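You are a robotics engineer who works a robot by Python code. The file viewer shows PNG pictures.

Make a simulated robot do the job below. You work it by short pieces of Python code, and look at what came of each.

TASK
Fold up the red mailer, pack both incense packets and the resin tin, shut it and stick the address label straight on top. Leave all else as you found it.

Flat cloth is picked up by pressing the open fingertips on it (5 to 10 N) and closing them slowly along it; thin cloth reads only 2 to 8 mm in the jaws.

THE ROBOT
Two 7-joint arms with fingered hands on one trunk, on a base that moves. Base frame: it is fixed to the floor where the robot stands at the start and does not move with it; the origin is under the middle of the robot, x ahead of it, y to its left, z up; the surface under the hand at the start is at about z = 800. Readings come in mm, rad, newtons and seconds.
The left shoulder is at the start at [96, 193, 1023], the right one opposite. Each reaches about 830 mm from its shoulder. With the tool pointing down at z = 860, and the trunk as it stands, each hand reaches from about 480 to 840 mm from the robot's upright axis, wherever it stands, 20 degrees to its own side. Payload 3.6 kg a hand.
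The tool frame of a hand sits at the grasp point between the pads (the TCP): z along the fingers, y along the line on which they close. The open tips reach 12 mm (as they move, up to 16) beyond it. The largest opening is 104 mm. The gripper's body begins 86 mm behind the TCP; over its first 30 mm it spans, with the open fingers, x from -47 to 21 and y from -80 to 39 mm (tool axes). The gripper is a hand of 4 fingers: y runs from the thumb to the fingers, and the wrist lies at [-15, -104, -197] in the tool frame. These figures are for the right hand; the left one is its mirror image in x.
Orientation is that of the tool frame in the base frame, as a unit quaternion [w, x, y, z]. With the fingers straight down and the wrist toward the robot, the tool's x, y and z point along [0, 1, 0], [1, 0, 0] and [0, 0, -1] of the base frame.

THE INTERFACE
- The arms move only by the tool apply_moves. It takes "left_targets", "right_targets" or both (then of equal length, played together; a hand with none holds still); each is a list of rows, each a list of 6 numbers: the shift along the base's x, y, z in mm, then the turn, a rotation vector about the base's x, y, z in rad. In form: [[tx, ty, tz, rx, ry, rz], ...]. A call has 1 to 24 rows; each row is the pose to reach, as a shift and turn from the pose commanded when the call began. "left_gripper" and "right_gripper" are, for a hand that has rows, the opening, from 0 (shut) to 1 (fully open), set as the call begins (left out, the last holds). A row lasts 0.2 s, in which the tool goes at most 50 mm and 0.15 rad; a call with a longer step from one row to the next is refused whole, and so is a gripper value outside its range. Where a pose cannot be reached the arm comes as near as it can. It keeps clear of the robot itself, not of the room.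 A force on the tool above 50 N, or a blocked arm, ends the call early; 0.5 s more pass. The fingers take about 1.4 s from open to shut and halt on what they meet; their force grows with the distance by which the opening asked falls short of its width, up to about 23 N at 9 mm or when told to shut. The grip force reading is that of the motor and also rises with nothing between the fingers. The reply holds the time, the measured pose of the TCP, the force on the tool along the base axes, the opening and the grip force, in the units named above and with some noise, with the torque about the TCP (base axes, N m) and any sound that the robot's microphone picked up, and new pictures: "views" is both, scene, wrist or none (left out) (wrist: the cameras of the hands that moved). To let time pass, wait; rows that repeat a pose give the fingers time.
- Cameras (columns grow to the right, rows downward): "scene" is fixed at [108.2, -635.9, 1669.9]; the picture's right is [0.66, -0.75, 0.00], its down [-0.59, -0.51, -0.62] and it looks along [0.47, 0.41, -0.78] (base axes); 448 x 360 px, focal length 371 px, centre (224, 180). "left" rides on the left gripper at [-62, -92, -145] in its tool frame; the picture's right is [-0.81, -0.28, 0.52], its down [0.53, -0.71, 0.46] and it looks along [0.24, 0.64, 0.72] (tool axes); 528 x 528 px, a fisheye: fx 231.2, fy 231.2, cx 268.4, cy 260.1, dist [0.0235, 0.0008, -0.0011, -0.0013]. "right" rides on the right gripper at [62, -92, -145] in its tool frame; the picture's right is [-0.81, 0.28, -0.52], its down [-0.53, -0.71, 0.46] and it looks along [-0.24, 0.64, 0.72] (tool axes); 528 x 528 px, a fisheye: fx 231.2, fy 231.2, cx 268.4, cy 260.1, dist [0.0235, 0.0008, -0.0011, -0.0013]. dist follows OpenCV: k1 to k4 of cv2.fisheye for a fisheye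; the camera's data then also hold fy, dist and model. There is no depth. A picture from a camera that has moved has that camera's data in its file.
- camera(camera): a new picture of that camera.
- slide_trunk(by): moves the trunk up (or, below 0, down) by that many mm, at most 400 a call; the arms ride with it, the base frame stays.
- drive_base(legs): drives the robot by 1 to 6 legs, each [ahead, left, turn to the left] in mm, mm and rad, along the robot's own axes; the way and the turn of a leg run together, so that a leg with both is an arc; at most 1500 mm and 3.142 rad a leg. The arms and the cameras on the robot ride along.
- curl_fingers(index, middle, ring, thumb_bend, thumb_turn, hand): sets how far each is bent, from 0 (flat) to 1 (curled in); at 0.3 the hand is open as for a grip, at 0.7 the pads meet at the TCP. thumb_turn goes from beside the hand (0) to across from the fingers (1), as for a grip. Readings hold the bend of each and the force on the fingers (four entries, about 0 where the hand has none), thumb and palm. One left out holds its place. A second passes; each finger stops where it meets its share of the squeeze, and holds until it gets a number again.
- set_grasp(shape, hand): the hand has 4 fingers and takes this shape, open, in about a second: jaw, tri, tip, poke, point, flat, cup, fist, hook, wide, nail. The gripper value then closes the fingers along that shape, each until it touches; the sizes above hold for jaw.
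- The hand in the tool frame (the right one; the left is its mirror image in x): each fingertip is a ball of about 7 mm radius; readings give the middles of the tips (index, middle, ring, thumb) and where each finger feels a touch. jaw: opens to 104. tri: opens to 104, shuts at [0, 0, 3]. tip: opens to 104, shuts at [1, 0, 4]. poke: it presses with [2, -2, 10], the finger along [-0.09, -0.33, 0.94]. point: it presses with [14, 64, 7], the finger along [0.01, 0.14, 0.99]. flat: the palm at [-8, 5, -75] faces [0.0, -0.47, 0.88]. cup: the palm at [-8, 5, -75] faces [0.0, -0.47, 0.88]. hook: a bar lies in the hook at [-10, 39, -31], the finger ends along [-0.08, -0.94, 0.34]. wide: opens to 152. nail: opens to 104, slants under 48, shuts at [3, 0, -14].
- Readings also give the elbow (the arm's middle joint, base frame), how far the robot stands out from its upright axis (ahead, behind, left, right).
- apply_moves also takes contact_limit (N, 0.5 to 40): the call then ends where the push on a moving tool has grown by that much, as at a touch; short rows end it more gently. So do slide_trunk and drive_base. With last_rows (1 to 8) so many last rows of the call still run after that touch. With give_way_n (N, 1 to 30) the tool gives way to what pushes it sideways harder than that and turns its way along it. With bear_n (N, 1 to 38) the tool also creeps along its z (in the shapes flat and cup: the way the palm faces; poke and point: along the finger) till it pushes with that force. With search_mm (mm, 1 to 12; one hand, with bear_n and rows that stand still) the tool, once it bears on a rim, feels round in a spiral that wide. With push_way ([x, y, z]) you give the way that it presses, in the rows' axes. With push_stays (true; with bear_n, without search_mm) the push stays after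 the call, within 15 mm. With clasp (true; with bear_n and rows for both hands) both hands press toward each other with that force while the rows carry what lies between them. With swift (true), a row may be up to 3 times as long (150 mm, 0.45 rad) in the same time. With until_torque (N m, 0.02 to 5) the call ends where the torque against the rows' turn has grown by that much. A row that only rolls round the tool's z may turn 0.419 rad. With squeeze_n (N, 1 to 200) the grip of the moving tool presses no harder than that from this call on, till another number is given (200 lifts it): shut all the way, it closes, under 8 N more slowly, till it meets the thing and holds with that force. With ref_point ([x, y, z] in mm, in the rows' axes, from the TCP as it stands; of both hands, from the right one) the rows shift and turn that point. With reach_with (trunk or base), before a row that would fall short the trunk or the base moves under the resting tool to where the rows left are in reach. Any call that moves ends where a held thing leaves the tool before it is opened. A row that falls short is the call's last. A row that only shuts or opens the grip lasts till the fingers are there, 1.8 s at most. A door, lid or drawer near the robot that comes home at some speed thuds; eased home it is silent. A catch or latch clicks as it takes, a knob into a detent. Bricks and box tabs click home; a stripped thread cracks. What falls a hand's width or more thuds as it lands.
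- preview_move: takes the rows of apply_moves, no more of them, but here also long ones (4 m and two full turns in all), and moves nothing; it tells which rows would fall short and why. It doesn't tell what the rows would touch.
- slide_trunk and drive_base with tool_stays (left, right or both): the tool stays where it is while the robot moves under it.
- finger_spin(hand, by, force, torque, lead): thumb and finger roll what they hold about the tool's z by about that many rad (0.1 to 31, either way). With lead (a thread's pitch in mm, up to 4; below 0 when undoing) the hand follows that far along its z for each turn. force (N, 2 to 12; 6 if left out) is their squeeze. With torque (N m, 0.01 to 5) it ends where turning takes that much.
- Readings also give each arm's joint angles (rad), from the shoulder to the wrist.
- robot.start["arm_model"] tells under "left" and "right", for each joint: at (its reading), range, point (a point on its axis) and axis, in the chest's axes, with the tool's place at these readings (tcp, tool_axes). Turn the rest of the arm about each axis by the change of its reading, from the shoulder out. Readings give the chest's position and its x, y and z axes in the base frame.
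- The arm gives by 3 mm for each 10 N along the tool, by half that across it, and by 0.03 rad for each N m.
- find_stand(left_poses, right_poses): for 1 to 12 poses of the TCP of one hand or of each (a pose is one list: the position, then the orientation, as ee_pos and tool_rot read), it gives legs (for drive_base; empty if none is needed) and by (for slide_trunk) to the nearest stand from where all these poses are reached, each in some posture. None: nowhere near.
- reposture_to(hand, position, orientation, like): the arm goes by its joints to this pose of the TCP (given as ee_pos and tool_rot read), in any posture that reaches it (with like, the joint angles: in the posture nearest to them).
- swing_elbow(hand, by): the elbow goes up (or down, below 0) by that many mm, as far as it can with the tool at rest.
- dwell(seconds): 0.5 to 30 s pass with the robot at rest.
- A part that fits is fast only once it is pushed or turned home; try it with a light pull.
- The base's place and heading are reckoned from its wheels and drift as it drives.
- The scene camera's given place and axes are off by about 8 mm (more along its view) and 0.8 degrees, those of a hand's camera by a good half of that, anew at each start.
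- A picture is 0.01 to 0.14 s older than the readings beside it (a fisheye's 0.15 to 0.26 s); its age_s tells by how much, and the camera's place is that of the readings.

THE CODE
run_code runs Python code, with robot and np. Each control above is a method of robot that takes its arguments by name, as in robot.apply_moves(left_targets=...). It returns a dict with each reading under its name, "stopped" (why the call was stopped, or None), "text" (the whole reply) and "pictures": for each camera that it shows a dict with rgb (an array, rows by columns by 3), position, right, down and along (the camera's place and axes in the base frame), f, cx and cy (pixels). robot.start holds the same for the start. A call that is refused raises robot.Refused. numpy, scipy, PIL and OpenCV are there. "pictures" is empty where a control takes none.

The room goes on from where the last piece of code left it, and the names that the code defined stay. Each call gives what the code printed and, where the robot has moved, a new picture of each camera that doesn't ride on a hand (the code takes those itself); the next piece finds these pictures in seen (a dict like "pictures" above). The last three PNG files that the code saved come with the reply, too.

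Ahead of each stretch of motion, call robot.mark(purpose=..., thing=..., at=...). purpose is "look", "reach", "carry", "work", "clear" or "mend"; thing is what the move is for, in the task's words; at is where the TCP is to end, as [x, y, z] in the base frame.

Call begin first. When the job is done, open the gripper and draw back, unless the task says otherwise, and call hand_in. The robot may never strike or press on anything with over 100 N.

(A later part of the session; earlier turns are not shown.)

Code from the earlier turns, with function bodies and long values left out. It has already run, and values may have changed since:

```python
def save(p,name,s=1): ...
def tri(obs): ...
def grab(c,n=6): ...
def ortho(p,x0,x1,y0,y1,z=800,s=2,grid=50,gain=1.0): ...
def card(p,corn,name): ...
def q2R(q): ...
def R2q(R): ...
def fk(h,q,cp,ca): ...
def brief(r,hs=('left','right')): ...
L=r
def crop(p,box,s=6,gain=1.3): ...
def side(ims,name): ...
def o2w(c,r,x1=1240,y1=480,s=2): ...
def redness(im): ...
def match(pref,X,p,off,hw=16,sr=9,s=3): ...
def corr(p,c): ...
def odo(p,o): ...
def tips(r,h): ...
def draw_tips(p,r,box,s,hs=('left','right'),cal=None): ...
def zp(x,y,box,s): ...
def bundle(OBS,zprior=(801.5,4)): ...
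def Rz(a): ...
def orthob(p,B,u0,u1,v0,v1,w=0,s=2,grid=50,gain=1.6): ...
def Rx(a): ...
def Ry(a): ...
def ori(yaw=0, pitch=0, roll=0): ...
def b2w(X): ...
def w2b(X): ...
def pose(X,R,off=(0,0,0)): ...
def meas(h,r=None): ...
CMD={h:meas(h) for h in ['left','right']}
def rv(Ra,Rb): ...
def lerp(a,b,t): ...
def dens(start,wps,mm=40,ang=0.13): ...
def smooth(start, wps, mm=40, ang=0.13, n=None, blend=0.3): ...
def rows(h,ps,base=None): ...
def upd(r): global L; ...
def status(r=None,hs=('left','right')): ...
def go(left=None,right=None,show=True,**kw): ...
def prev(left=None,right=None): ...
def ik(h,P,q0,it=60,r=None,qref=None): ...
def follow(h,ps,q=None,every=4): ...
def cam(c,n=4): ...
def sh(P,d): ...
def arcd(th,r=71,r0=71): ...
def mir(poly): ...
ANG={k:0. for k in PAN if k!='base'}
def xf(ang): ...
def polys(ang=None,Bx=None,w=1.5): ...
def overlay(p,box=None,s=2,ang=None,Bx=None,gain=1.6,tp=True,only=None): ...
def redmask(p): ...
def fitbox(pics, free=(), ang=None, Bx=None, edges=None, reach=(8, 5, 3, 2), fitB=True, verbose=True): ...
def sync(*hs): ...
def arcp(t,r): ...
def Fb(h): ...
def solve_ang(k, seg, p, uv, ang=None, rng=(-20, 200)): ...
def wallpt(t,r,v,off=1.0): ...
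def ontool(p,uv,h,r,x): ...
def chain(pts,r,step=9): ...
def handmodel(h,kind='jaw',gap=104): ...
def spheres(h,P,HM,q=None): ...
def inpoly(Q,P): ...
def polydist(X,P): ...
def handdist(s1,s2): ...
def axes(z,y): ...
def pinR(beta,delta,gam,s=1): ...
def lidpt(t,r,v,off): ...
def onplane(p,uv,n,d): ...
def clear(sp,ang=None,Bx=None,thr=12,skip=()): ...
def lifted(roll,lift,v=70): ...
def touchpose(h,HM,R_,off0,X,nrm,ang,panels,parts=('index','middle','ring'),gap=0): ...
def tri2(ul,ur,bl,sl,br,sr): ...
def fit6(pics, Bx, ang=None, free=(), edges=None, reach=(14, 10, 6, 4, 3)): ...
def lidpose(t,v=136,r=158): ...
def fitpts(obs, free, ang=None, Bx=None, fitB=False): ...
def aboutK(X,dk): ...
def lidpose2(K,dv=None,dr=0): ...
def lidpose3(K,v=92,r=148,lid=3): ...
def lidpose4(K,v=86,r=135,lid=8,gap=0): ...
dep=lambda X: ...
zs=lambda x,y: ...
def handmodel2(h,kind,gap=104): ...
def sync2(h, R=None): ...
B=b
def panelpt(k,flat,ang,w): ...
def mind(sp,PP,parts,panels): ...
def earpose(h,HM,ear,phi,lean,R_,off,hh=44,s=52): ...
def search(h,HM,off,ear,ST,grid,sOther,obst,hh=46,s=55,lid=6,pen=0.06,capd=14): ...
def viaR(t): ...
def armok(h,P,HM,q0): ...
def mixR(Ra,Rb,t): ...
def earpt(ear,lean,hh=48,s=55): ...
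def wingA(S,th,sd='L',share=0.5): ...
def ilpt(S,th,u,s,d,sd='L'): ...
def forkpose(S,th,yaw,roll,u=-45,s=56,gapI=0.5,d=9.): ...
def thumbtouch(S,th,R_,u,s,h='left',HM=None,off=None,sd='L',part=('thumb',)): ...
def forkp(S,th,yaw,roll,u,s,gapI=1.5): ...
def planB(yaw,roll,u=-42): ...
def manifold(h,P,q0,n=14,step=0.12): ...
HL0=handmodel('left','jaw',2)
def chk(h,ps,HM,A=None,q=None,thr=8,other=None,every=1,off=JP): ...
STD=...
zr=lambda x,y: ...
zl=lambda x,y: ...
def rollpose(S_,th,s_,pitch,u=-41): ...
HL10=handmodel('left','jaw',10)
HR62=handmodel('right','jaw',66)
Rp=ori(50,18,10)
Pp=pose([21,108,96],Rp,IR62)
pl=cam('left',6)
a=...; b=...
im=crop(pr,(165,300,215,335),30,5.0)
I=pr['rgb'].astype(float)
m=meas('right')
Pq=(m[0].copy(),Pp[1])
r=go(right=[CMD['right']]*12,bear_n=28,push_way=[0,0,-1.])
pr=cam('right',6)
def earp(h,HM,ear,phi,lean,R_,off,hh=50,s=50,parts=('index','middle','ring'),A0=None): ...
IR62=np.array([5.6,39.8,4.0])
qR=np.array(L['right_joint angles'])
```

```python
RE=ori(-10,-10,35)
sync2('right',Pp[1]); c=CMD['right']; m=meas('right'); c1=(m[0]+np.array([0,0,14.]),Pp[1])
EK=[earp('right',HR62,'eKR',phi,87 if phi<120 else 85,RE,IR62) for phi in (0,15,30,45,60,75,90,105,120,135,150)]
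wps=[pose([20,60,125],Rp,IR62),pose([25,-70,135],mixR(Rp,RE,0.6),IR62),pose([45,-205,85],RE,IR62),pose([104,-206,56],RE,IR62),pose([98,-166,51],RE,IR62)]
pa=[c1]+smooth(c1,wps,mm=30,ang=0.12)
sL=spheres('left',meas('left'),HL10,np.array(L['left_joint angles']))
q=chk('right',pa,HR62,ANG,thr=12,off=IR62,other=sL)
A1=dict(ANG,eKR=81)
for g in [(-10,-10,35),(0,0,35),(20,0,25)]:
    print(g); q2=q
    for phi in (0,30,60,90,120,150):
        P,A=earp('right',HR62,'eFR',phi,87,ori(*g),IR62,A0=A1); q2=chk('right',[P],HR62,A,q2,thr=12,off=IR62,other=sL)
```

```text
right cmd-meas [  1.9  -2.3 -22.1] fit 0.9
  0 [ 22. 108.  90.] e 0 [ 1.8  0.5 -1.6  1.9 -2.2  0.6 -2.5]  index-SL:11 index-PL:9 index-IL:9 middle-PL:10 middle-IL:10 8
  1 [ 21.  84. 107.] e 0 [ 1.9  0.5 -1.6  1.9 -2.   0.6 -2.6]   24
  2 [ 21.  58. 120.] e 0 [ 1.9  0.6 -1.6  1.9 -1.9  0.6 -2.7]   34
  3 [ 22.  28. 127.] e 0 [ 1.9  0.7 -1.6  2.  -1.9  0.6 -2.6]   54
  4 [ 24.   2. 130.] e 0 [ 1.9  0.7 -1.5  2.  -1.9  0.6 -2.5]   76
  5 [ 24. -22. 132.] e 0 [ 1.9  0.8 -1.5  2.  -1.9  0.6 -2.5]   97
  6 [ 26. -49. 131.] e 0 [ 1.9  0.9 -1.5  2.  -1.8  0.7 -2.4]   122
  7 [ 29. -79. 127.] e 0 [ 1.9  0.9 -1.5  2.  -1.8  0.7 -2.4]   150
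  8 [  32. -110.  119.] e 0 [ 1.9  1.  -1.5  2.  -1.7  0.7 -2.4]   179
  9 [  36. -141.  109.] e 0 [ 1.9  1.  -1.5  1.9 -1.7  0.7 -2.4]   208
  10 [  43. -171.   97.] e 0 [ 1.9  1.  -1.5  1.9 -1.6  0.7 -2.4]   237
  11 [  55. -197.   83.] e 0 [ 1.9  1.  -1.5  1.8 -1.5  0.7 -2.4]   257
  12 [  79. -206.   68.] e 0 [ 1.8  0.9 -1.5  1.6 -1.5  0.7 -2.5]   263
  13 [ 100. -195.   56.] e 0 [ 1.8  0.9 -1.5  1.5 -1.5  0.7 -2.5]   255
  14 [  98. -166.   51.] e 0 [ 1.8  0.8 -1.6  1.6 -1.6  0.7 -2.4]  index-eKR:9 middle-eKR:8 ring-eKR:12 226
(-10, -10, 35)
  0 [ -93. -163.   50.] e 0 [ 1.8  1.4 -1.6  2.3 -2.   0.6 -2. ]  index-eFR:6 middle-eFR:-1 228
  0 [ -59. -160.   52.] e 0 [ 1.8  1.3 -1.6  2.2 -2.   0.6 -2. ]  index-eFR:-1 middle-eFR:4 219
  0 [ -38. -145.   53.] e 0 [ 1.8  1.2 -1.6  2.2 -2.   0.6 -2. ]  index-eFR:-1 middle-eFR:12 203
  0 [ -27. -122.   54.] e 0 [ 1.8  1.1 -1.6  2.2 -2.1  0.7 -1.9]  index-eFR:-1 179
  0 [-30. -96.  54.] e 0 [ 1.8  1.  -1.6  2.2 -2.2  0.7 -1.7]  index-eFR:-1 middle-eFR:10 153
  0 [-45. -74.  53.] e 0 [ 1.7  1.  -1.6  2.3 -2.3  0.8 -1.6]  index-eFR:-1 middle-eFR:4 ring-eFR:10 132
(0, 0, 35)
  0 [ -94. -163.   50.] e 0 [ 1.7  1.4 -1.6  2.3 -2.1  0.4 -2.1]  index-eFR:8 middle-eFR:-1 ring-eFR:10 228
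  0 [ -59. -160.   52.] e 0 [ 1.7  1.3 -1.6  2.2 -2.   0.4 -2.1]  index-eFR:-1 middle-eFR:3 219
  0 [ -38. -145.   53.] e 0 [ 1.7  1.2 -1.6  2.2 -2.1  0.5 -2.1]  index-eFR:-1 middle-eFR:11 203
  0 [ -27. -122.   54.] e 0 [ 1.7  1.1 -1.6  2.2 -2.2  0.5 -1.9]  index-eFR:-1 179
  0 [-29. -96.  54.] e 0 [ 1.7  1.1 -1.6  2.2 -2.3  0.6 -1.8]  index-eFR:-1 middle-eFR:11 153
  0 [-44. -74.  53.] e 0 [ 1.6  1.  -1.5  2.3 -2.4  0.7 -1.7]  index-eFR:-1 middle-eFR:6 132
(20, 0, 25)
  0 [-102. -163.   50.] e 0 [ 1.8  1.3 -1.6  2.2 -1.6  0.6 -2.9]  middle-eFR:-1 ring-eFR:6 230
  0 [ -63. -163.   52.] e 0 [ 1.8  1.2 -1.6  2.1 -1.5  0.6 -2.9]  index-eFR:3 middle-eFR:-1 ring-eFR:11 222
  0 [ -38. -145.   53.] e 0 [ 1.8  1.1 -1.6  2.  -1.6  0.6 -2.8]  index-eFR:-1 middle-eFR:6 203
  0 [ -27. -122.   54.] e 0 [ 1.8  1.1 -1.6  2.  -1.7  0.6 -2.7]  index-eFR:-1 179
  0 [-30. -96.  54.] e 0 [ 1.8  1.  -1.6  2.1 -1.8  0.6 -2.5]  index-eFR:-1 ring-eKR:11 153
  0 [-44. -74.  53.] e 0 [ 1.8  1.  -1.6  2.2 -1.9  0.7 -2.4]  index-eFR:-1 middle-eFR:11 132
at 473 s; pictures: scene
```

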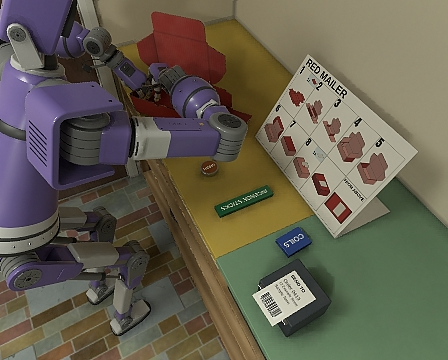

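```python
robot.mark(purpose='reach',thing='back-right ear of the red mailer',at=pa[-1][0].tolist())
r=go(right=pa[:13],show=False); print(r['stopped'],Fb('right'),Fb('left'))
robot.mark(purpose='work',thing='left wall of the red mailer, held down',at=CMD['left'][0].tolist())
Rleft=CMD['left'][1]
r=go(left=[CMD['left']]*8,bear_n=22,push_way=[0,0,-1.],push_stays=True)
pr=cam('right',4); pl=cam('left',3)
overlay(pr,s=1.9,gain=1.9).save('a.png'); overlay(pl,s=1.9,gain=1.9).save('b.png')
```

```text
None [-0.7839  0.1595 -0.3   ] [ 0.6045 -1.0414  7.1   ]
t=478.0 stopped=None
 left: box=[-28.4 111.6  32.2] err=[0. 0. 0.] rerr=0.000 F=[-0.5  1.8 20.5] T=[-0.07, 0.02, 0.1] gap=6.3 ff=[17.0, 4.4, 1.6, 0.0, 24.7, 0.0]
   tips=[[-33.5, 102.1, 26.6], [-18.5, 101.6, 33.2], [-4.8, 100.5, 41.6], [-26.6, 120.3, 30.3]] q=[1.13, 1.19, -0.87, 2.28, 1.19, -0.92, -0.58] elb=[-191.  479.  229.]
 right: box=[  39.7 -208.6   75.1] err=[0.7 1.  1. ] rerr=0.004 F=[0.2 0.7 0.4] T=[0.0, 0.0, -0.02] gap=66.2 ff=[0.0, 0.0, 0.0, 0.0, 0.1, 0.1]
   tips=[[80.4, -204.0, 69.4], [77.7, -217.8, 59.5], [74.6, -234.4, 53.2], [0.8, -204.4, 78.4]] q=[1.83, 0.95, -1.48, 1.64, -1.5, 0.72, -2.5] elb=[-321. -424.  279.]
 | left_mean force: [-0.52, 1.3, 19.88]
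 | left_still pressing with: 22
 | left_touch: [[-7.2, 5.8, 4.2], [10.3, 4.0, 2.3], [27.1, 2.1, -0.8], [1.1, -4.0, 1.8]]
 | right_mean force: [-0.14, 0.02, 0.06]
at 478 s; pictures: scene, a.png, b.png
```

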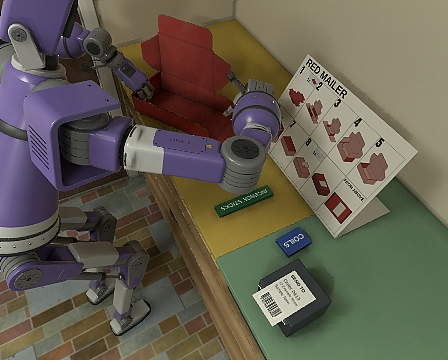

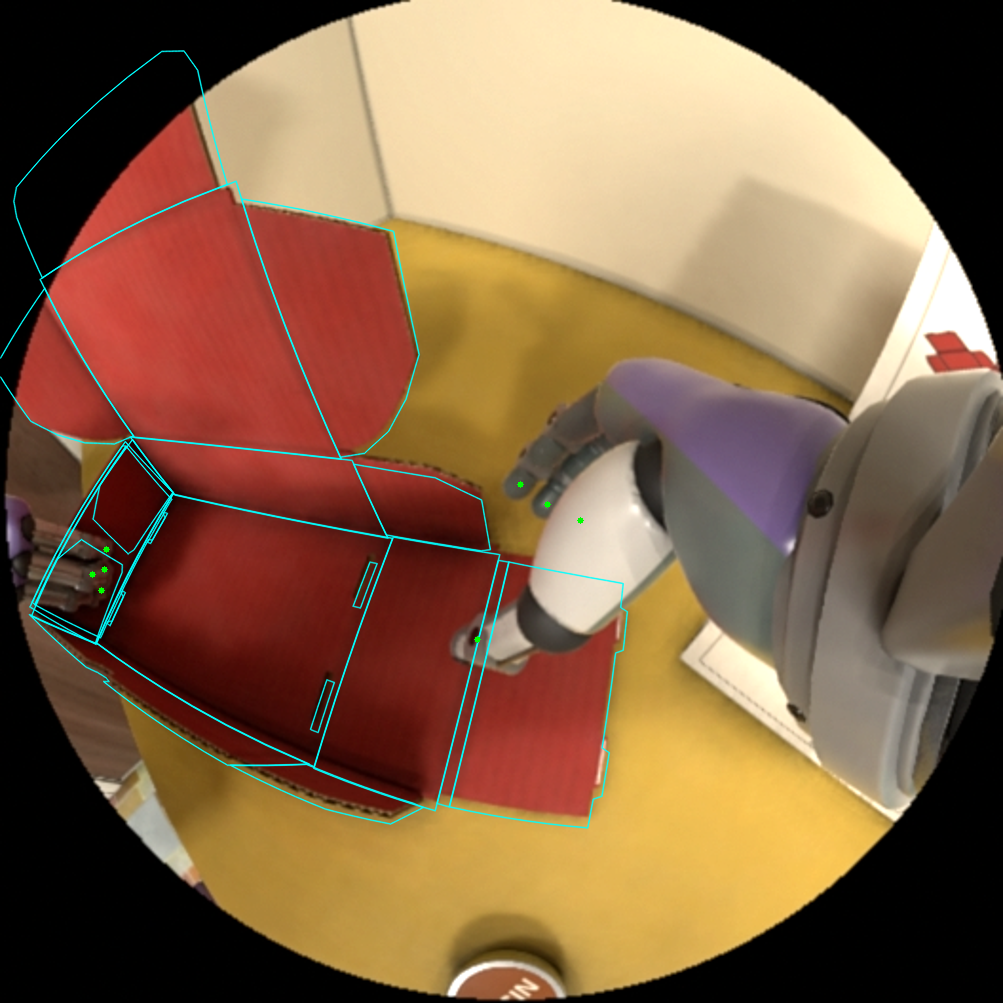

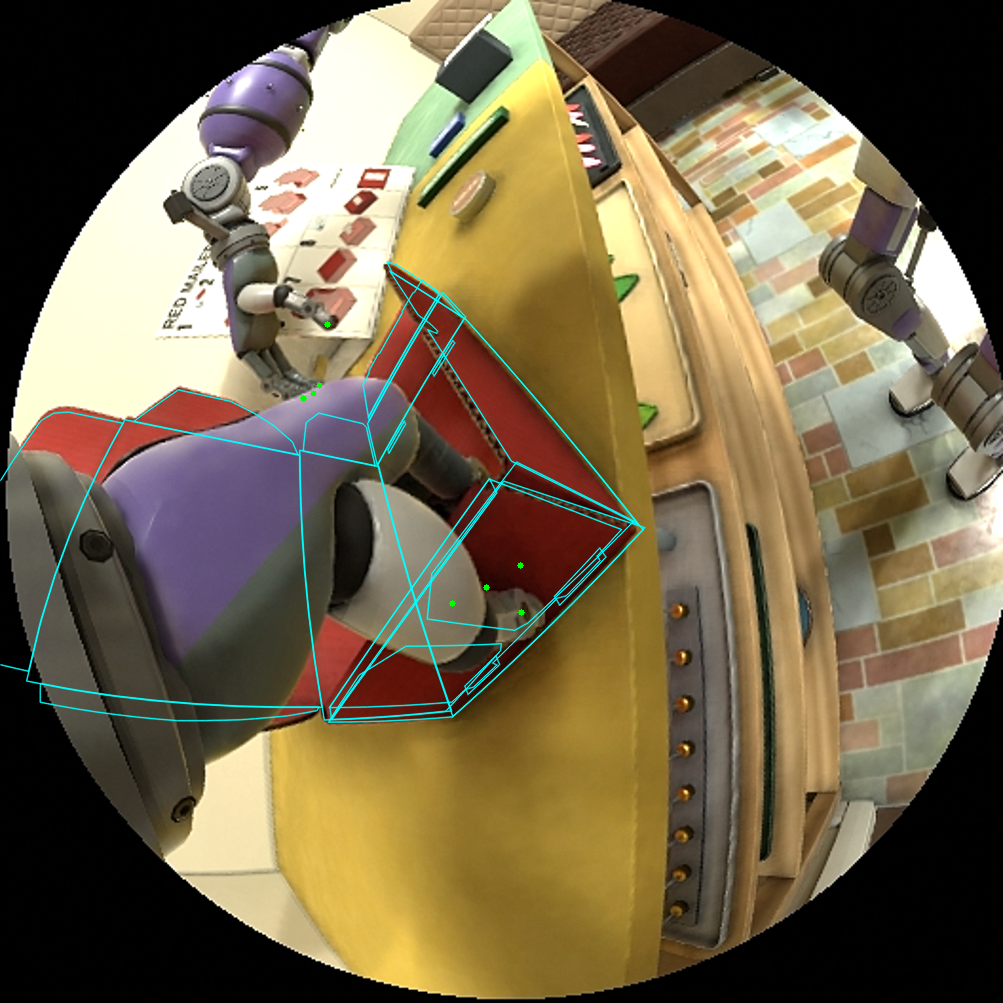

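```python
a,b=fitbox([pr],free=('F','K','lid'),edges=('F','K','lid','dR','SR','IR','eFR','eKR','tuck'))
assert abs(b[3]-B[3])<0.04 and np.linalg.norm(b[:2]-B[:2])<6
B[:]=b; ANG.update(F=float(a['F']),K=float(a['K']),lid=float(a['lid']))
EK=[earp('right',HR62,'eKR',phi,{0:ANG['K'],15:88}.get(phi,88 if phi<100 else 85),RE,IR62,s=48) for phi in (0,15,30,45,60,75,90,105,120,135,152)]
ap=smooth(CMD['right'],[pose([104,-206,56],RE,IR62),pose([100,-168,51],RE,IR62),EK[0][0]],mm=20)
r=go(right=ap,show=False); print(r['stopped'],Fb('right'))
robot.mark(purpose='work',thing='back-right ear of the red mailer',at=EK[-1][0][0].tolist())
r=go(right=dens(CMD['right'],[p for p,_ in EK[1:]],mm=14))
pr=cam('right',2); pl=cam('left',2); A=EK[-1][1]
overlay(pr,s=1.9,ang=A,gain=1.9).save('a.png')
```

```text
n [127] med 0.18 B [749.7106 159.0783 800.       0.2057] {'F': np.float64(85.1), 'K': np.float64(84.2), 'lid': np.float64(4.7)}
None [0.1592 0.2733 0.1   ]
t=482.7 stopped=None
 left: box=[-31.7 110.8  32. ] err=[-0.1 -0.3 -0.2] rerr=0.000 F=[ 0.1  0.9 20.3] T=[-0.06, -0.02, 0.03] gap=6.3 ff=[16.5, 4.6, 2.1, 0.0, 24.4, 0.0]
   tips=[[-36.9, 101.4, 26.4], [-21.9, 100.9, 33.0], [-8.2, 99.7, 41.4], [-29.9, 119.6, 30.1]] q=[1.12, 1.19, -0.88, 2.28, 1.19, -0.92, -0.58] elb=[-192.  474.  235.]
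 right: box=[  7.8 -77.8  59.9] err=[-1.6  0.6  0.6] rerr=0.003 F=[-0.8 -0.2 -0.7] T=[0.01, -0.01, -0.02] gap=65.3 ff=[0.6, 0.6, 0.0, 0.1, 0.1, 0.0]
   tips=[[47.1, -74.0, 54.4], [44.5, -87.2, 45.5], [42.5, -103.8, 38.0], [-32.5, -73.1, 63.3]] q=[1.81, 0.79, -1.56, 1.91, -2.04, 0.72, -1.85] elb=[-290. -396.  264.]
 | left_still pressing with: 22
 | left_touch: [[-6.7, 5.7, 4.1], [10.7, 3.3, 1.7], [26.5, 2.2, -1.3], [0.8, -3.5, 1.7]]
 | right_touch: [[9.8, 51.8, -10.0], [-8.2, 60.8, -18.5], -, -]
at 483 s; pictures: scene, a.png
```

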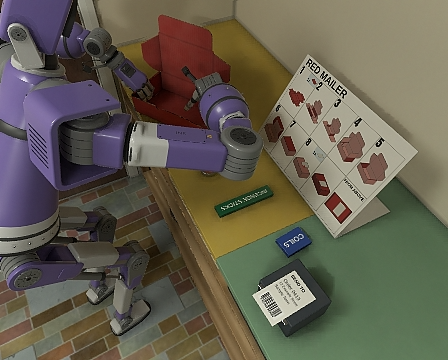

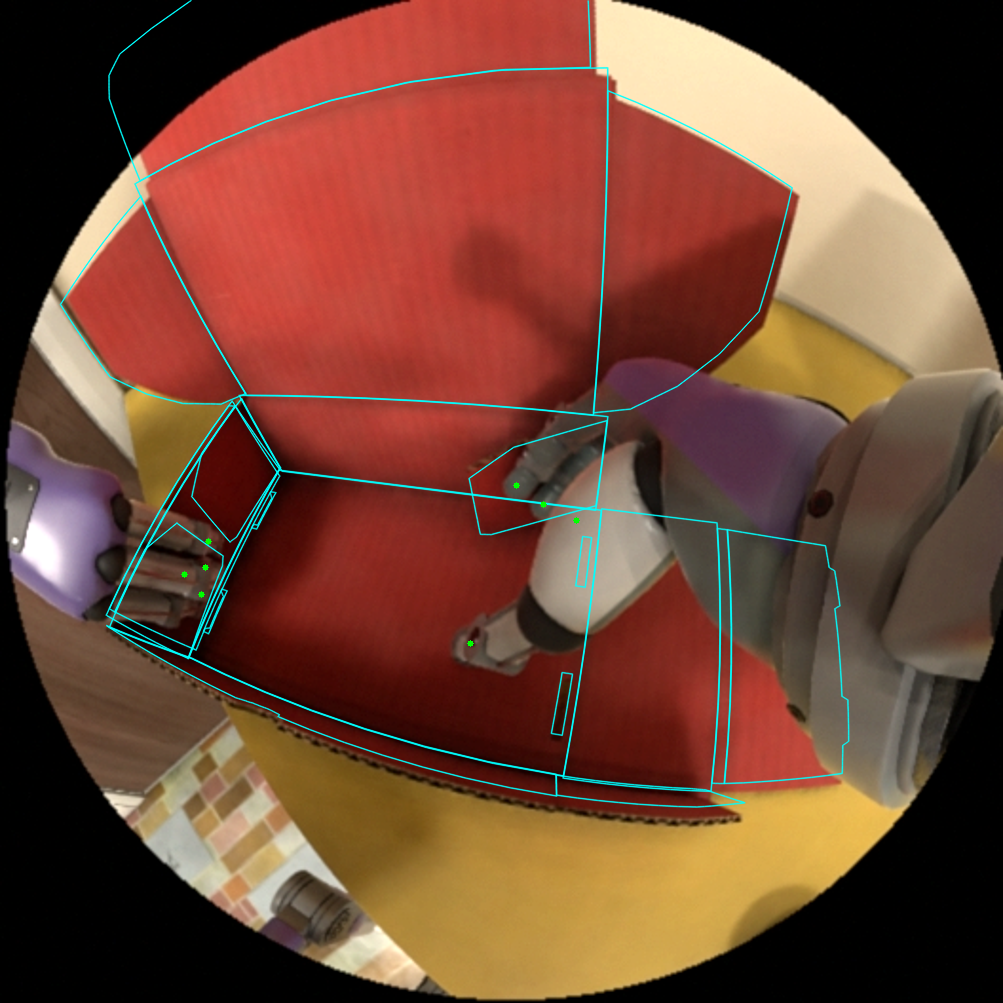

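```python
import inspect
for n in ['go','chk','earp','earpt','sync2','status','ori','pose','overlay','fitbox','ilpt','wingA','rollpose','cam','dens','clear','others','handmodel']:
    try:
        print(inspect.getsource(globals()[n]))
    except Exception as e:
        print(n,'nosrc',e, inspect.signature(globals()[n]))
print(ANG,B)
```

```text
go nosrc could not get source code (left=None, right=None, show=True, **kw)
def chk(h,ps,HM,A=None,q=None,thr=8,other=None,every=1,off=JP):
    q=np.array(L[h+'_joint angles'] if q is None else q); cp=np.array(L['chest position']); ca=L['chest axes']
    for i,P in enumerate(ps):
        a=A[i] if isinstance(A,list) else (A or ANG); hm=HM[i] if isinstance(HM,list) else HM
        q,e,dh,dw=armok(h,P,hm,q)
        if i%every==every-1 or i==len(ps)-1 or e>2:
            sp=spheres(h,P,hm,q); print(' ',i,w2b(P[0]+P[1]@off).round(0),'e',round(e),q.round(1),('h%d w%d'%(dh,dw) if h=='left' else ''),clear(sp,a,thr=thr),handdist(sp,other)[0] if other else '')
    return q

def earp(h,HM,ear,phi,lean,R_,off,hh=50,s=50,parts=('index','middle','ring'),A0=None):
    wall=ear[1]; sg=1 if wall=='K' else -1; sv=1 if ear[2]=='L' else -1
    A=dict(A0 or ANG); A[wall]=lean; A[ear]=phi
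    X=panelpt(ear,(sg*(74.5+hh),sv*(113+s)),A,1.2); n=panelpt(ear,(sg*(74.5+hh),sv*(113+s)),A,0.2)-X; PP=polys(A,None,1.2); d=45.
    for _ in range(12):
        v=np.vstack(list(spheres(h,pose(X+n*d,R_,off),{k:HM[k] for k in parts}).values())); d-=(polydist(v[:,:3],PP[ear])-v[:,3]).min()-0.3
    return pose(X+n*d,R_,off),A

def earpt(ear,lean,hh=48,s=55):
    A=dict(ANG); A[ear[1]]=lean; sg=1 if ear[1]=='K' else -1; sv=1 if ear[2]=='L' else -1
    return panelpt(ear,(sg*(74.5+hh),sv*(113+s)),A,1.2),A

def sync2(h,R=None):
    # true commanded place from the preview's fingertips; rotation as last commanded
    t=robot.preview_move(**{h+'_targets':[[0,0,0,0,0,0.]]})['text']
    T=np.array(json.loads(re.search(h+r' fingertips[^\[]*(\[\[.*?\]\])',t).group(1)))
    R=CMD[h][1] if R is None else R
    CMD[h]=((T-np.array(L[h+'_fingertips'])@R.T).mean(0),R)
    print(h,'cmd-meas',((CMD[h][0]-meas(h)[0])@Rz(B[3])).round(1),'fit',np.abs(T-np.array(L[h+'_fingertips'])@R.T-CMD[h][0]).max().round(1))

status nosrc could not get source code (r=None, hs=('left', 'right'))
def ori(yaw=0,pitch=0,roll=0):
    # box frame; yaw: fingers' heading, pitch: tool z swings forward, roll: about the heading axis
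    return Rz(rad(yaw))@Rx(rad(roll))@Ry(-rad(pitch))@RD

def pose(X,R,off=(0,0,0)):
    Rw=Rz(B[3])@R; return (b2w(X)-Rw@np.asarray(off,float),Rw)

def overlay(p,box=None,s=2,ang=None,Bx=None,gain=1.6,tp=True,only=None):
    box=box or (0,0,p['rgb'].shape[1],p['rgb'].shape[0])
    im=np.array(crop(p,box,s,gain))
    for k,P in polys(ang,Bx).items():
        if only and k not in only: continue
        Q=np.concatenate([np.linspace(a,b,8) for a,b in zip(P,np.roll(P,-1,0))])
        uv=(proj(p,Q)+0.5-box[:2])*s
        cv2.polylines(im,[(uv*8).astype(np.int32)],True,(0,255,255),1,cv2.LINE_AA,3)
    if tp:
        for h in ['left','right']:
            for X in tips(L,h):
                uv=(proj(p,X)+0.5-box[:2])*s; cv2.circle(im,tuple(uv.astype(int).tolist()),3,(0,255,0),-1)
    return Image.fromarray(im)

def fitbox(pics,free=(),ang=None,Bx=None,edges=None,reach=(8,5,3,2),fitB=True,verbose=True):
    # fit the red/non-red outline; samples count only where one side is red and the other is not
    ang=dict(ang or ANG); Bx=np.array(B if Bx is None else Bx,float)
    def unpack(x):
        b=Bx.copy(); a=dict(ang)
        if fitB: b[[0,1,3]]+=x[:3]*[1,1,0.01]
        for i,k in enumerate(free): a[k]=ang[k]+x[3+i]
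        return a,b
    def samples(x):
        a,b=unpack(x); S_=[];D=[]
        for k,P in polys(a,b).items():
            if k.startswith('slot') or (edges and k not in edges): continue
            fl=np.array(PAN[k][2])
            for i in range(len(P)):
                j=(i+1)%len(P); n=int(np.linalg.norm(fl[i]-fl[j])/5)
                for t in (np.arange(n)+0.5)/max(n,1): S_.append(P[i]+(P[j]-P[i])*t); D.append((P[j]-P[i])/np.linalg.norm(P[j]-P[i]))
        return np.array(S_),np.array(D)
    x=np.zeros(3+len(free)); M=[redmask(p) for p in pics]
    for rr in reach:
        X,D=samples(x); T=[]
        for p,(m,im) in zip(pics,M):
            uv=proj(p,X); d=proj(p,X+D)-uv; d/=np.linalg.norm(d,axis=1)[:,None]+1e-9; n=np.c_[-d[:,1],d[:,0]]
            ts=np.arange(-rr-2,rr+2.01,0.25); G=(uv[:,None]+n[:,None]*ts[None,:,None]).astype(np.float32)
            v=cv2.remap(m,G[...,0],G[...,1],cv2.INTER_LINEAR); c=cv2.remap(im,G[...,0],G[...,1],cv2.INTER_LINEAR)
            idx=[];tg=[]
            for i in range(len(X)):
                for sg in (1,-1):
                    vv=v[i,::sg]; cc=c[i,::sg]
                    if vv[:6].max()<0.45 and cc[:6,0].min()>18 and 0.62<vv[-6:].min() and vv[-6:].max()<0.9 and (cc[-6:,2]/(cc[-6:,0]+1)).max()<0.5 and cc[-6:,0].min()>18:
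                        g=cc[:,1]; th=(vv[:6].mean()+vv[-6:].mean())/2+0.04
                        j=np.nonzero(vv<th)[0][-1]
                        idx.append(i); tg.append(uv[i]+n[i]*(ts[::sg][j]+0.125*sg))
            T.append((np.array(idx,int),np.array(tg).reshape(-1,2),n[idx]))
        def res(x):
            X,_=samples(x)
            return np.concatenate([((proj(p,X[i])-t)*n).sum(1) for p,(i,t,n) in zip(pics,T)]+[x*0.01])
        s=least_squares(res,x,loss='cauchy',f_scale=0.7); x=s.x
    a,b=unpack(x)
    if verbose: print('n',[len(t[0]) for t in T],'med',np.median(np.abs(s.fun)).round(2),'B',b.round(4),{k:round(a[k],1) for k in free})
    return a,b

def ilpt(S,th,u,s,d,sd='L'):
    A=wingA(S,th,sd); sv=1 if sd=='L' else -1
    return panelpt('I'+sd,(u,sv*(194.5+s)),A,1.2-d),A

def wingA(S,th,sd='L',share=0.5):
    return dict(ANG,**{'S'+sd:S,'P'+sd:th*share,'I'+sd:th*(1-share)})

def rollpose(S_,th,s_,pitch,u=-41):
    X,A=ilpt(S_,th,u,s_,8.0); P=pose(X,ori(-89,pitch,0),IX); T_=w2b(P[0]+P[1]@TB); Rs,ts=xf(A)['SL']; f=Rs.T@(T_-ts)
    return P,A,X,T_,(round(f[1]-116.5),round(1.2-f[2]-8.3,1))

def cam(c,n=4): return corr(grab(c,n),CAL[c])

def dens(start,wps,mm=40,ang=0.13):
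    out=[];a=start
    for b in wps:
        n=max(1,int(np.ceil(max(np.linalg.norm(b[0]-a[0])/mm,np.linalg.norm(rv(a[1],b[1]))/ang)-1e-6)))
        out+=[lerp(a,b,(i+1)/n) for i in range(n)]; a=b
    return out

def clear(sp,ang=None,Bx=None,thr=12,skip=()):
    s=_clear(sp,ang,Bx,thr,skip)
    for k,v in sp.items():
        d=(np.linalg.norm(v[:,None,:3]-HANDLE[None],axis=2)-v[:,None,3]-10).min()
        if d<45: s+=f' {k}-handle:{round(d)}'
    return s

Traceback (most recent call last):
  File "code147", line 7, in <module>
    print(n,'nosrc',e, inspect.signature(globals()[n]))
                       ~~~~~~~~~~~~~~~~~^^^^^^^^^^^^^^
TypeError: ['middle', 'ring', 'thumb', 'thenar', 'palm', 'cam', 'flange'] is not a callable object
at 483 s; pictures: none, as the robot has not moved
```

```python
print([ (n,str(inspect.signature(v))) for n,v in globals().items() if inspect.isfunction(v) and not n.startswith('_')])
print(ANG,B)
ps=cam('scene',6); pl=cam('left',4); pr=cam('right',4)
A=dict(ANG,eKR=150)
side([overlay(pl,None,1.6,A),overlay(pr,None,1.6,A)],'a.png')
save(overlay(ps,None,3,A),'b.png')
```

```text
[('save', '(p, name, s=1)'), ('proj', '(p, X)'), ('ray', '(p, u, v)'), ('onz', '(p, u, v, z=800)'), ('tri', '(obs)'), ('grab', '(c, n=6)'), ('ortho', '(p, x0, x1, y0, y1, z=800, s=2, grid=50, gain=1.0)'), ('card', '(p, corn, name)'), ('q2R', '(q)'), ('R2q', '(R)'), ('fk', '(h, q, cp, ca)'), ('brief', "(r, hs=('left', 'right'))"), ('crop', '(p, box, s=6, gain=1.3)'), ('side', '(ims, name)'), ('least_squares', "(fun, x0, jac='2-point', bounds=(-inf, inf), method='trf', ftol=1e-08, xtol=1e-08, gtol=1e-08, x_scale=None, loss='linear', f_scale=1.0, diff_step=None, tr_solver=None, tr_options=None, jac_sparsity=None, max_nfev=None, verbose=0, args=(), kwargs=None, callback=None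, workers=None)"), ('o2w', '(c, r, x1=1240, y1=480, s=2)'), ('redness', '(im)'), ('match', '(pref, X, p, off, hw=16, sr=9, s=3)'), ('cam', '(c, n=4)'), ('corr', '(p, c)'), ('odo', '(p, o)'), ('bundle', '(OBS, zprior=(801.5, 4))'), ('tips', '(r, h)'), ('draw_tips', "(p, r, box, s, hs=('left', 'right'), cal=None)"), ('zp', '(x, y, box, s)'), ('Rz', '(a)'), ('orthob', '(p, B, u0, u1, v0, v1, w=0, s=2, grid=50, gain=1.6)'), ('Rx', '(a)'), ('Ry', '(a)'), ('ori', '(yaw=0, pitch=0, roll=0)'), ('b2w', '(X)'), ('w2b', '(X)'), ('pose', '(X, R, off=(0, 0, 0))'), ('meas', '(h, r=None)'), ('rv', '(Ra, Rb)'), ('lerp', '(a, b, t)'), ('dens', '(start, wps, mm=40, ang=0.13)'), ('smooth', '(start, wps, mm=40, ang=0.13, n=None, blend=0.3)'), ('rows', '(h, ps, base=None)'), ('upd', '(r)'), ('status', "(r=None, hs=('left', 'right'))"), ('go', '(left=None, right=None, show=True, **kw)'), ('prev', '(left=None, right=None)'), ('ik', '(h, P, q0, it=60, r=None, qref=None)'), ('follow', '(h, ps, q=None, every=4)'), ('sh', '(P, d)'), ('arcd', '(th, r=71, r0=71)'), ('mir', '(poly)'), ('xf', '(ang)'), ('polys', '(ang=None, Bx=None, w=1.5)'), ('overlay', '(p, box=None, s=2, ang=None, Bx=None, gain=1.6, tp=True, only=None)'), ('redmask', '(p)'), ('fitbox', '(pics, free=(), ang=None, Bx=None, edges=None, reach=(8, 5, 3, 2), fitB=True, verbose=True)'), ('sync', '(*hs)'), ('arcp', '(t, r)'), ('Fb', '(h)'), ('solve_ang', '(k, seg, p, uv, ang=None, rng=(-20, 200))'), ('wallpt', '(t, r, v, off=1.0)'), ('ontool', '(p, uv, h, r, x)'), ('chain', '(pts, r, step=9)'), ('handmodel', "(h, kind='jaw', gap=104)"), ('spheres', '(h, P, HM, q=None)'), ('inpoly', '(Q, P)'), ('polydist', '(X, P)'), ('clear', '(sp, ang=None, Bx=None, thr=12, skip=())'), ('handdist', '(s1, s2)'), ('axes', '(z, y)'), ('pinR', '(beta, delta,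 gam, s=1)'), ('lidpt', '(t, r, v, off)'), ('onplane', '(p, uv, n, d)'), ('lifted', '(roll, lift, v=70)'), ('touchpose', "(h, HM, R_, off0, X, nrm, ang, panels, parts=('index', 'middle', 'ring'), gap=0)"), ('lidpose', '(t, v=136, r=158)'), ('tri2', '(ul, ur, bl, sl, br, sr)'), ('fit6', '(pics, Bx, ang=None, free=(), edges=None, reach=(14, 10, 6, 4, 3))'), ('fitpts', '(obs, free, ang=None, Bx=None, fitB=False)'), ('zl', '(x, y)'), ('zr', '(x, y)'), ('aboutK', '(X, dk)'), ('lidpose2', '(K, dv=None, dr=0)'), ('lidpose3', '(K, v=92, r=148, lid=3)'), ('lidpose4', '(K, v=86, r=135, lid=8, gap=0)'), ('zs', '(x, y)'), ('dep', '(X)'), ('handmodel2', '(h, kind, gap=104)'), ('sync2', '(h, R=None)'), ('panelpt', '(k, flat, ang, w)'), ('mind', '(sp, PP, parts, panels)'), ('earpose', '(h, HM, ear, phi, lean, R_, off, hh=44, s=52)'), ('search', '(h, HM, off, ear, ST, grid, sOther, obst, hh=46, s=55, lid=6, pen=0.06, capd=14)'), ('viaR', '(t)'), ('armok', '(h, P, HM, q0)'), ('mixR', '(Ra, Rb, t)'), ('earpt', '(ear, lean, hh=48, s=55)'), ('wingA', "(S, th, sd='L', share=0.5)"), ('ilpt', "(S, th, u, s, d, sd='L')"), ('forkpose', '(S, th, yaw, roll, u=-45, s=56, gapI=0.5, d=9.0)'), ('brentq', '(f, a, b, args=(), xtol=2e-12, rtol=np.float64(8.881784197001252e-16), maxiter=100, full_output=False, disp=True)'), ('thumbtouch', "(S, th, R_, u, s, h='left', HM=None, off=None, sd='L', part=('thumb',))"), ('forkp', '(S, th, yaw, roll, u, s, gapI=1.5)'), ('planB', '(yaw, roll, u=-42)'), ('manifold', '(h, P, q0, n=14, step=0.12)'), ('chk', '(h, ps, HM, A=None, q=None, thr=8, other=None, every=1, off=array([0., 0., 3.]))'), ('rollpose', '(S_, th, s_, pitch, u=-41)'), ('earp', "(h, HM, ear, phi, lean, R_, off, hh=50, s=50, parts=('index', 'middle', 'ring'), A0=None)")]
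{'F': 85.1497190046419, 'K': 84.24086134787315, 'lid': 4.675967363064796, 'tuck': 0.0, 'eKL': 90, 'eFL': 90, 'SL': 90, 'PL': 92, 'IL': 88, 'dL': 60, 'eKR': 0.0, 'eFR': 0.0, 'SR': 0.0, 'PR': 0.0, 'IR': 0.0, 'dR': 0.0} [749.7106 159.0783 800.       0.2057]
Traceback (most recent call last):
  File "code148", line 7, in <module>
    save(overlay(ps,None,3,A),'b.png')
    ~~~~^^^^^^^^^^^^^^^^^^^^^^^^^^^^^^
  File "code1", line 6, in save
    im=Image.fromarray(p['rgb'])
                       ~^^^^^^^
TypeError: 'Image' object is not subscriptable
at 483 s; pictures: a.png
```

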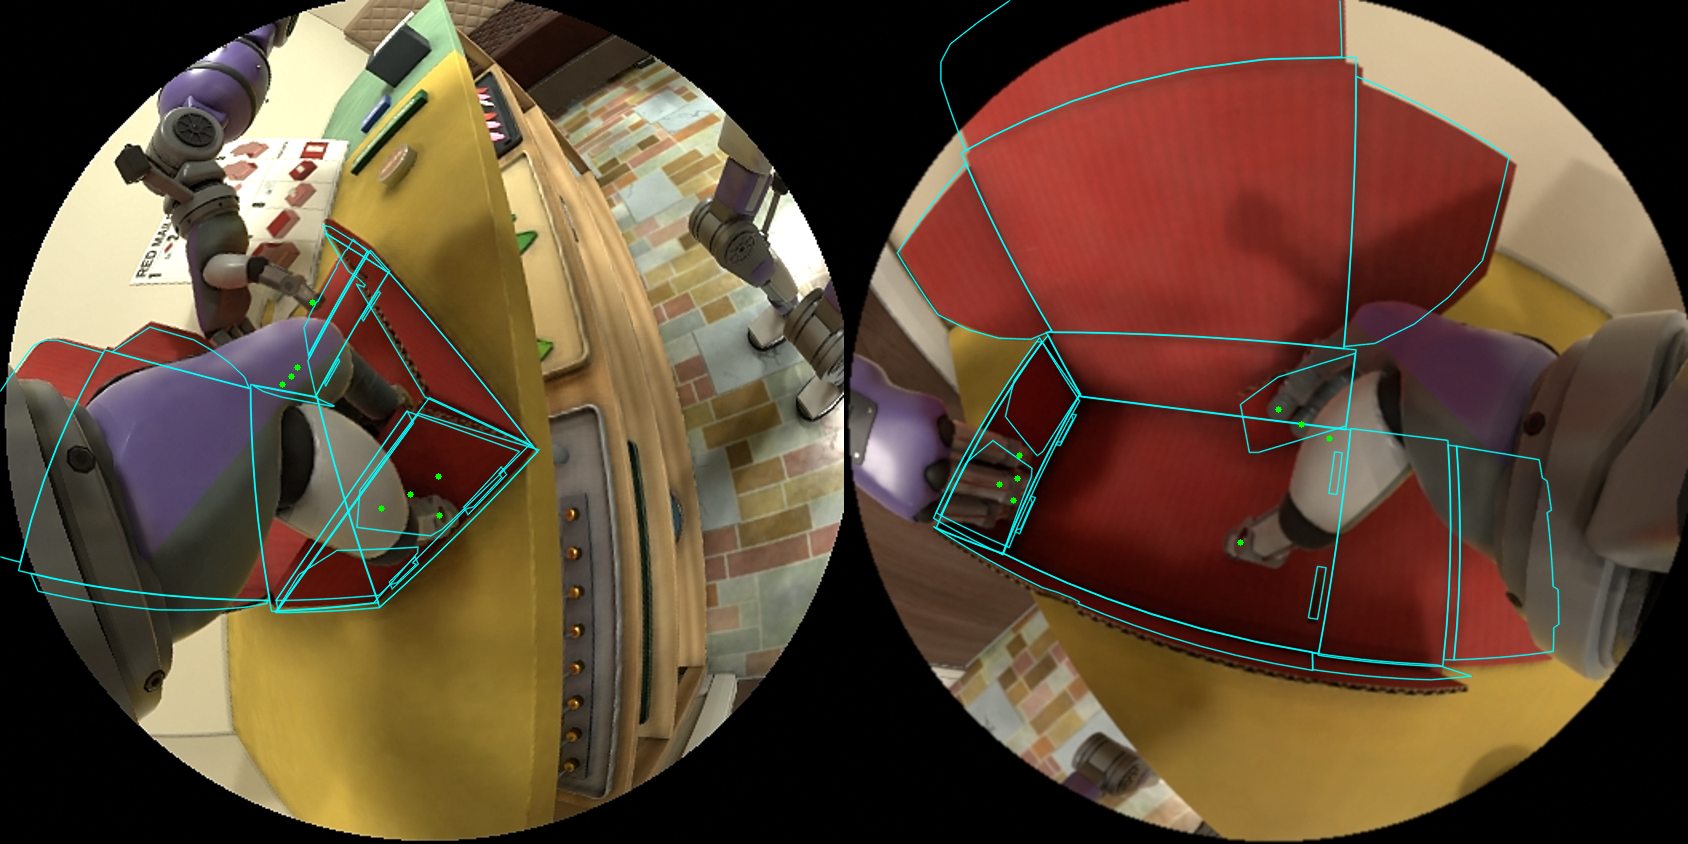

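```python
side([overlay(ps,None,3.5,A)],'b.png')
status()
for P,a in EK[::2]: print(w2b(P[0]+P[1]@IR62).round(0),a['eKR'])
print(len(EK))
```

```text
t=482.7 stopped=None
 left: box=[-31.7 110.8  32. ] err=[-0.1 -0.3 -0.2] rerr=0.000 F=[ 0.1  0.9 20.3] T=[-0.06, -0.02, 0.03] gap=6.3 ff=[16.5, 4.6, 2.1, 0.0, 24.4, 0.0]
   tips=[[-36.9, 101.4, 26.4], [-21.9, 100.9, 33.0], [-8.2, 99.7, 41.4], [-29.9, 119.6, 30.1]] q=[1.12, 1.19, -0.88, 2.28, 1.19, -0.92, -0.58] elb=[-192.  474.  235.]
 right: box=[  7.8 -77.8  59.9] err=[-1.6  0.6  0.6] rerr=0.003 F=[-0.8 -0.2 -0.7] T=[0.01, -0.01, -0.02] gap=65.3 ff=[0.6, 0.6, 0.0, 0.1, 0.1, 0.0]
   tips=[[47.1, -74.0, 54.4], [44.5, -87.2, 45.5], [42.5, -103.8, 38.0], [-32.5, -73.1, 63.3]] q=[1.81, 0.79, -1.56, 1.91, -2.04, 0.72, -1.85] elb=[-290. -396.  264.]
 | left_still pressing with: 22
 | left_touch: [[-6.7, 5.7, 4.1], [10.7, 3.3, 1.7], [26.5, 2.2, -1.3], [0.8, -3.5, 1.7]]
 | right_touch: [[9.8, 51.8, -10.0], [-8.2, 60.8, -18.5], -, -]
[  90. -161.   50.] 0
[  60. -159.   52.] 30
[  39. -145.   52.] 60
[  28. -122.   53.] 90
[ 33. -96.  55.] 120
[ 49. -74.  54.] 152
11
at 483 s; pictures: b.png
```

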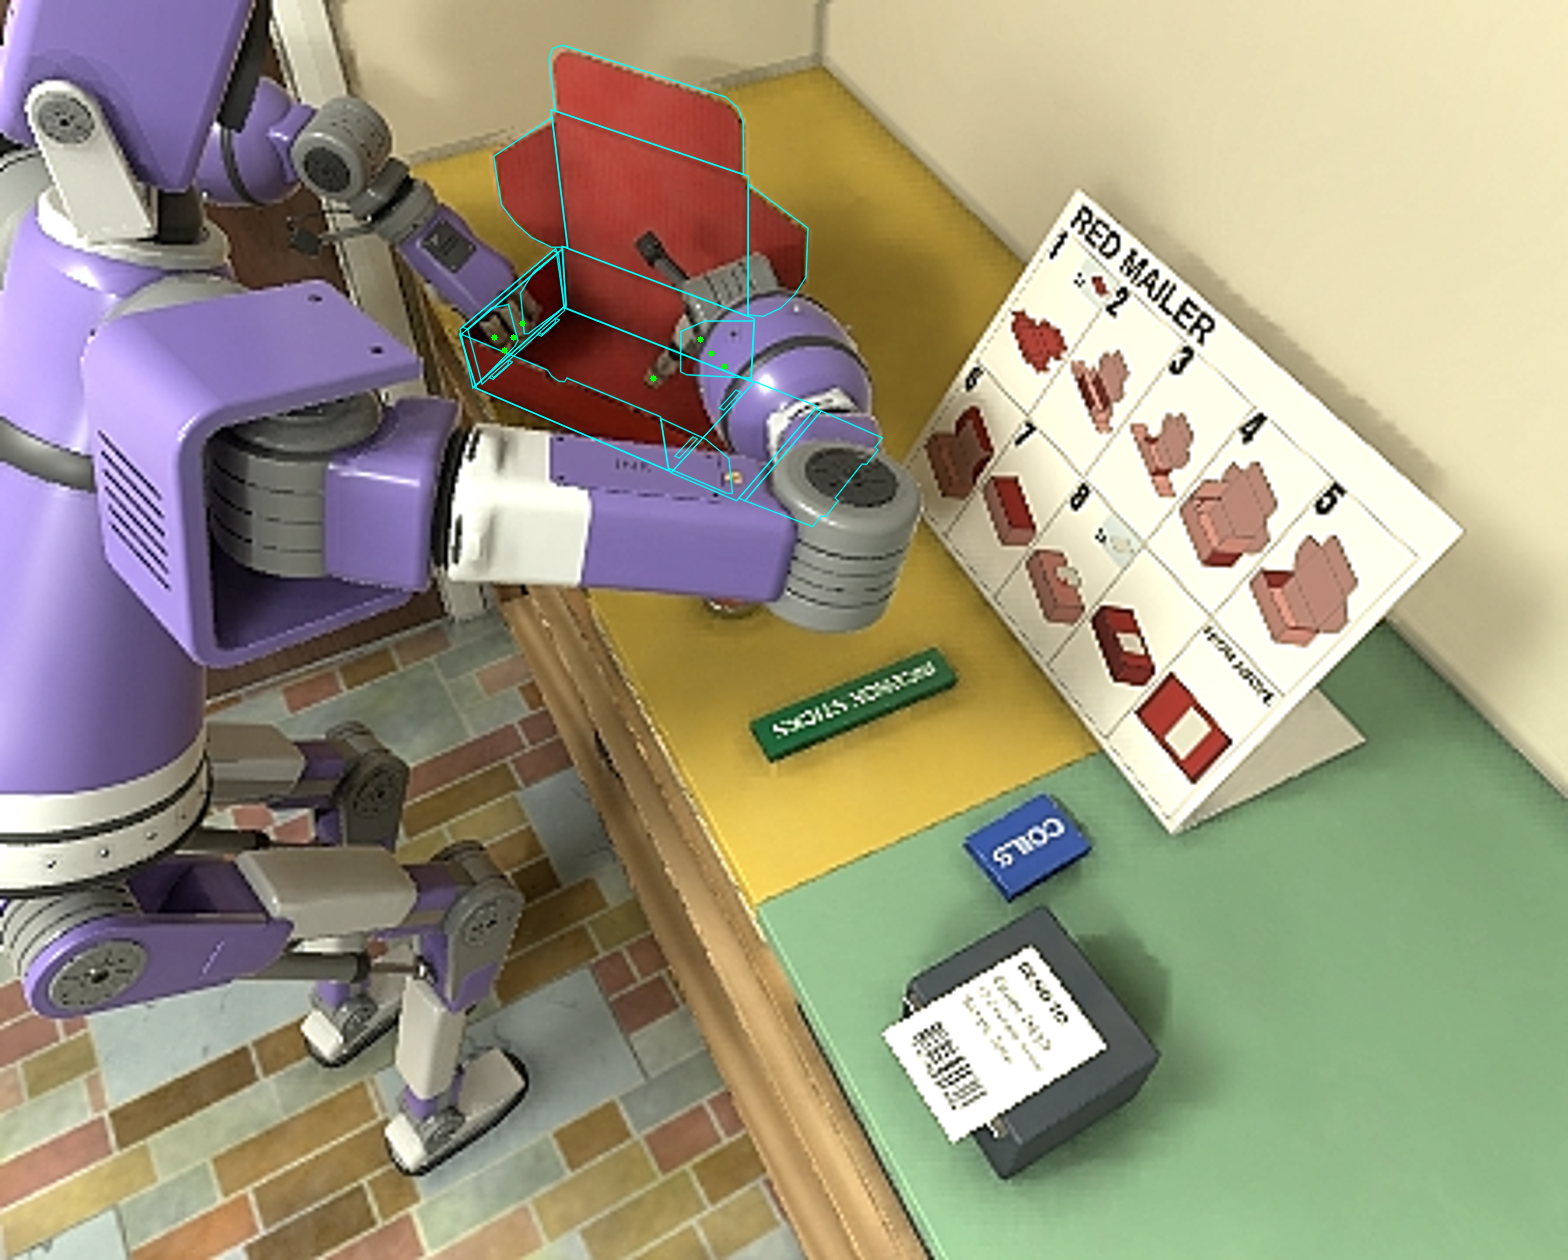

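```python
A1=dict(ANG,eKR=81,F=83)
EF=[earp('right',HR62,'eFR',phi,86,RE,IR62,s=48,A0=A1) for phi in [0,15,30,45,60,75,90,105,120,135,152]]
for P,a in EF: print(w2b(P[0]+P[1]@IR62).round(0),a['eFR'])
back=[P for P,a in EK[::-1][1:7]]
wps=back+[pose((22,-185,58),RE,IR62),pose((-5,-204,58),RE,IR62),pose((-75,-206,55),RE,IR62),pose((-100,-185,52),RE,IR62),sh(EF[0][0],(-8,0,0))]
path=dens(CMD['right'],wps,mm=35)
sL=spheres('left',meas('left'),HL0,np.array(L['left_joint angles']))
q=chk('right',path,HR62,A=A1,other=sL,off=IR62)
q=chk('right',[P for P,a in EF],HR62,A=[a for P,a in EF],q=q,other=sL,off=IR62)
```

```text
[ -94. -161.   50.] 0
[ -75. -162.   51.] 15
[ -61. -159.   52.] 30
[ -50. -153.   53.] 45
[ -41. -144.   54.] 60
[ -34. -134.   54.] 75
[ -30. -122.   54.] 90
[ -30. -109.   54.] 105
[-32. -97.  54.] 120
[-38. -85.  54.] 135
[-48. -75.  53.] 152
  0 [ 39. -85.  54.] e 0 [ 1.8  0.8 -1.6  1.9 -2.   0.7 -1.9]  middle-eKR:-7 ring-eKR:-3 141
  1 [ 33. -96.  55.] e 0 [ 1.8  0.9 -1.6  2.  -2.   0.7 -1.9]  index-eKR:4 middle-eKR:-9 ring-eKR:-5 153
  2 [  30. -109.   55.] e 0 [ 1.8  0.9 -1.6  2.  -2.   0.7 -1.9]  index-eKR:-4 middle-eKR:-8 ring-eKR:7 165
  3 [  28. -122.   53.] e 0 [ 1.8  0.9 -1.6  1.9 -1.9  0.7 -2. ]  index-eKR:-9 middle-eKR:4 178
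  4 [  32. -134.   53.] e 0 [ 1.8  0.9 -1.6  1.9 -1.9  0.7 -2.1]  index-eKR:4 190
  5 [  39. -145.   52.] e 0 [ 1.8  0.9 -1.6  1.9 -1.8  0.6 -2.1]   201
  6 [  31. -165.   55.] e 0 [ 1.8  1.  -1.6  1.9 -1.7  0.6 -2.2]   221
  7 [  22. -185.   58.] e 0 [ 1.8  1.1 -1.6  1.9 -1.7  0.6 -2.3]   242
  8 [  -5. -204.   58.] e 0 [ 1.8  1.2 -1.6  1.9 -1.6  0.6 -2.4]   262
  9 [ -28. -205.   57.] e 0 [ 1.8  1.2 -1.6  2.  -1.6  0.6 -2.4]   261
  10 [ -52. -205.   56.] e 0 [ 1.8  1.3 -1.6  2.1 -1.7  0.6 -2.3]   262
  11 [ -75. -206.   55.] e 0 [ 1.8  1.4 -1.6  2.2 -1.7  0.6 -2.3]   265
  12 [-100. -185.   52.] e 0 [ 1.7  1.4 -1.6  2.3 -1.9  0.6 -2.2]   250
  13 [-102. -161.   50.] e 0 [ 1.7  1.4 -1.6  2.3 -2.   0.6 -2. ]  middle-eFR:4 227
  0 [ -94. -161.   50.] e 0 [ 1.7  1.3 -1.6  2.3 -2.   0.6 -2. ]  index-eFR:6 middle-eFR:-1 225
  1 [ -75. -162.   51.] e 0 [ 1.8  1.3 -1.6  2.2 -2.   0.6 -2. ]  index-eFR:0 middle-eFR:-1 222
  2 [ -61. -159.   52.] e 0 [ 1.8  1.2 -1.6  2.2 -2.   0.6 -2. ]  index-eFR:-1 middle-eFR:4 217
  3 [ -50. -153.   53.] e 0 [ 1.8  1.2 -1.6  2.2 -2.   0.6 -2. ]  index-eFR:-1 210
  4 [ -41. -144.   54.] e 0 [ 1.8  1.2 -1.6  2.2 -2.   0.6 -2. ]  index-eFR:-1 201
  5 [ -34. -134.   54.] e 0 [ 1.8  1.1 -1.6  2.2 -2.   0.7 -1.9]  index-eFR:-1 190
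  6 [ -30. -122.   54.] e 0 [ 1.8  1.1 -1.6  2.2 -2.1  0.7 -1.9]  index-eFR:-1 178
  7 [ -30. -109.   54.] e 0 [ 1.8  1.1 -1.6  2.2 -2.1  0.7 -1.8]  index-eFR:-1 166
  8 [-32. -97.  54.] e 0 [ 1.7  1.  -1.6  2.2 -2.2  0.7 -1.8]  index-eFR:-1 153
  9 [-38. -85.  54.] e 0 [ 1.7  1.  -1.6  2.2 -2.2  0.7 -1.7]  index-eFR:-1 middle-eFR:7 142
  10 [-48. -75.  53.] e 0 [ 1.7  1.  -1.6  2.3 -2.3  0.8 -1.6]  index-eFR:-1 middle-eFR:3 132
at 483 s; pictures: none, as the robot has not moved
```

```python
robot.mark(purpose='reach',thing='front right ear of the red mailer',at=EF[0][0][0].tolist())
r=go(right=path,show=False); print(r['stopped'])
robot.mark(purpose='work',thing='front right ear of the red mailer',at=EF[-1][0][0].tolist())
r=go(right=[P for P,a in EF]+[EF[-1][0]]*2)
ANG['eKR']=81
pl=cam('left',3); pr=cam('right',3)
A=dict(ANG,eFR=150)
side([overlay(pl,None,1.6,A),overlay(pr,None,1.6,A)],'a.png')
```

```text
None
t=488.9 stopped=None
 left: box=[-33.2 111.6  30.6] err=[-1.5  0.4 -1.6] rerr=0.000 F=[ 0.4  0.8 21.5] T=[-0.07, -0.04, 0.08] gap=6.0 ff=[16.6, 4.4, 2.0, 0.1, 24.7, 0.0]
   tips=[[-38.4, 102.1, 25.0], [-25.3, 101.0, 32.4], [-9.7, 100.4, 40.0], [-31.4, 120.3, 28.7]] q=[1.13, 1.19, -0.87, 2.29, 1.19, -0.92, -0.58] elb=[-191.  475.  231.]
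 right: box=[-87.  -81.1  59. ] err=[ 0.5 -2.4  0.1] rerr=0.005 F=[ 0.9 -0.3  0.5] T=[-0.02, 0.04, -0.01] gap=66.1 ff=[0.6, 0.1, 0.1, 0.0, 0.0, 0.1]
   tips=[[-46.7, -76.6, 53.7], [-49.8, -91.4, 44.0], [-52.3, -107.1, 37.1], [-127.3, -76.4, 62.4]] q=[1.71, 1.0, -1.54, 2.28, -2.27, 0.79, -1.64] elb=[-350. -428.  260.]
 | left_mean force: [-0.88, 1.58, 21.33]
 | left_still pressing with: 22
 | left_touch: [[-7.6, 6.1, 4.0], [10.0, 5.2, 1.5], [26.8, 1.0, -0.8], [1.0, -4.1, 2.1]]
 | right_mean force: [0.36, -0.3, 0.05]
 | right_touch: [[7.8, 36.0, 7.6], -, -, -]
at 489 s; pictures: scene, a.png
```

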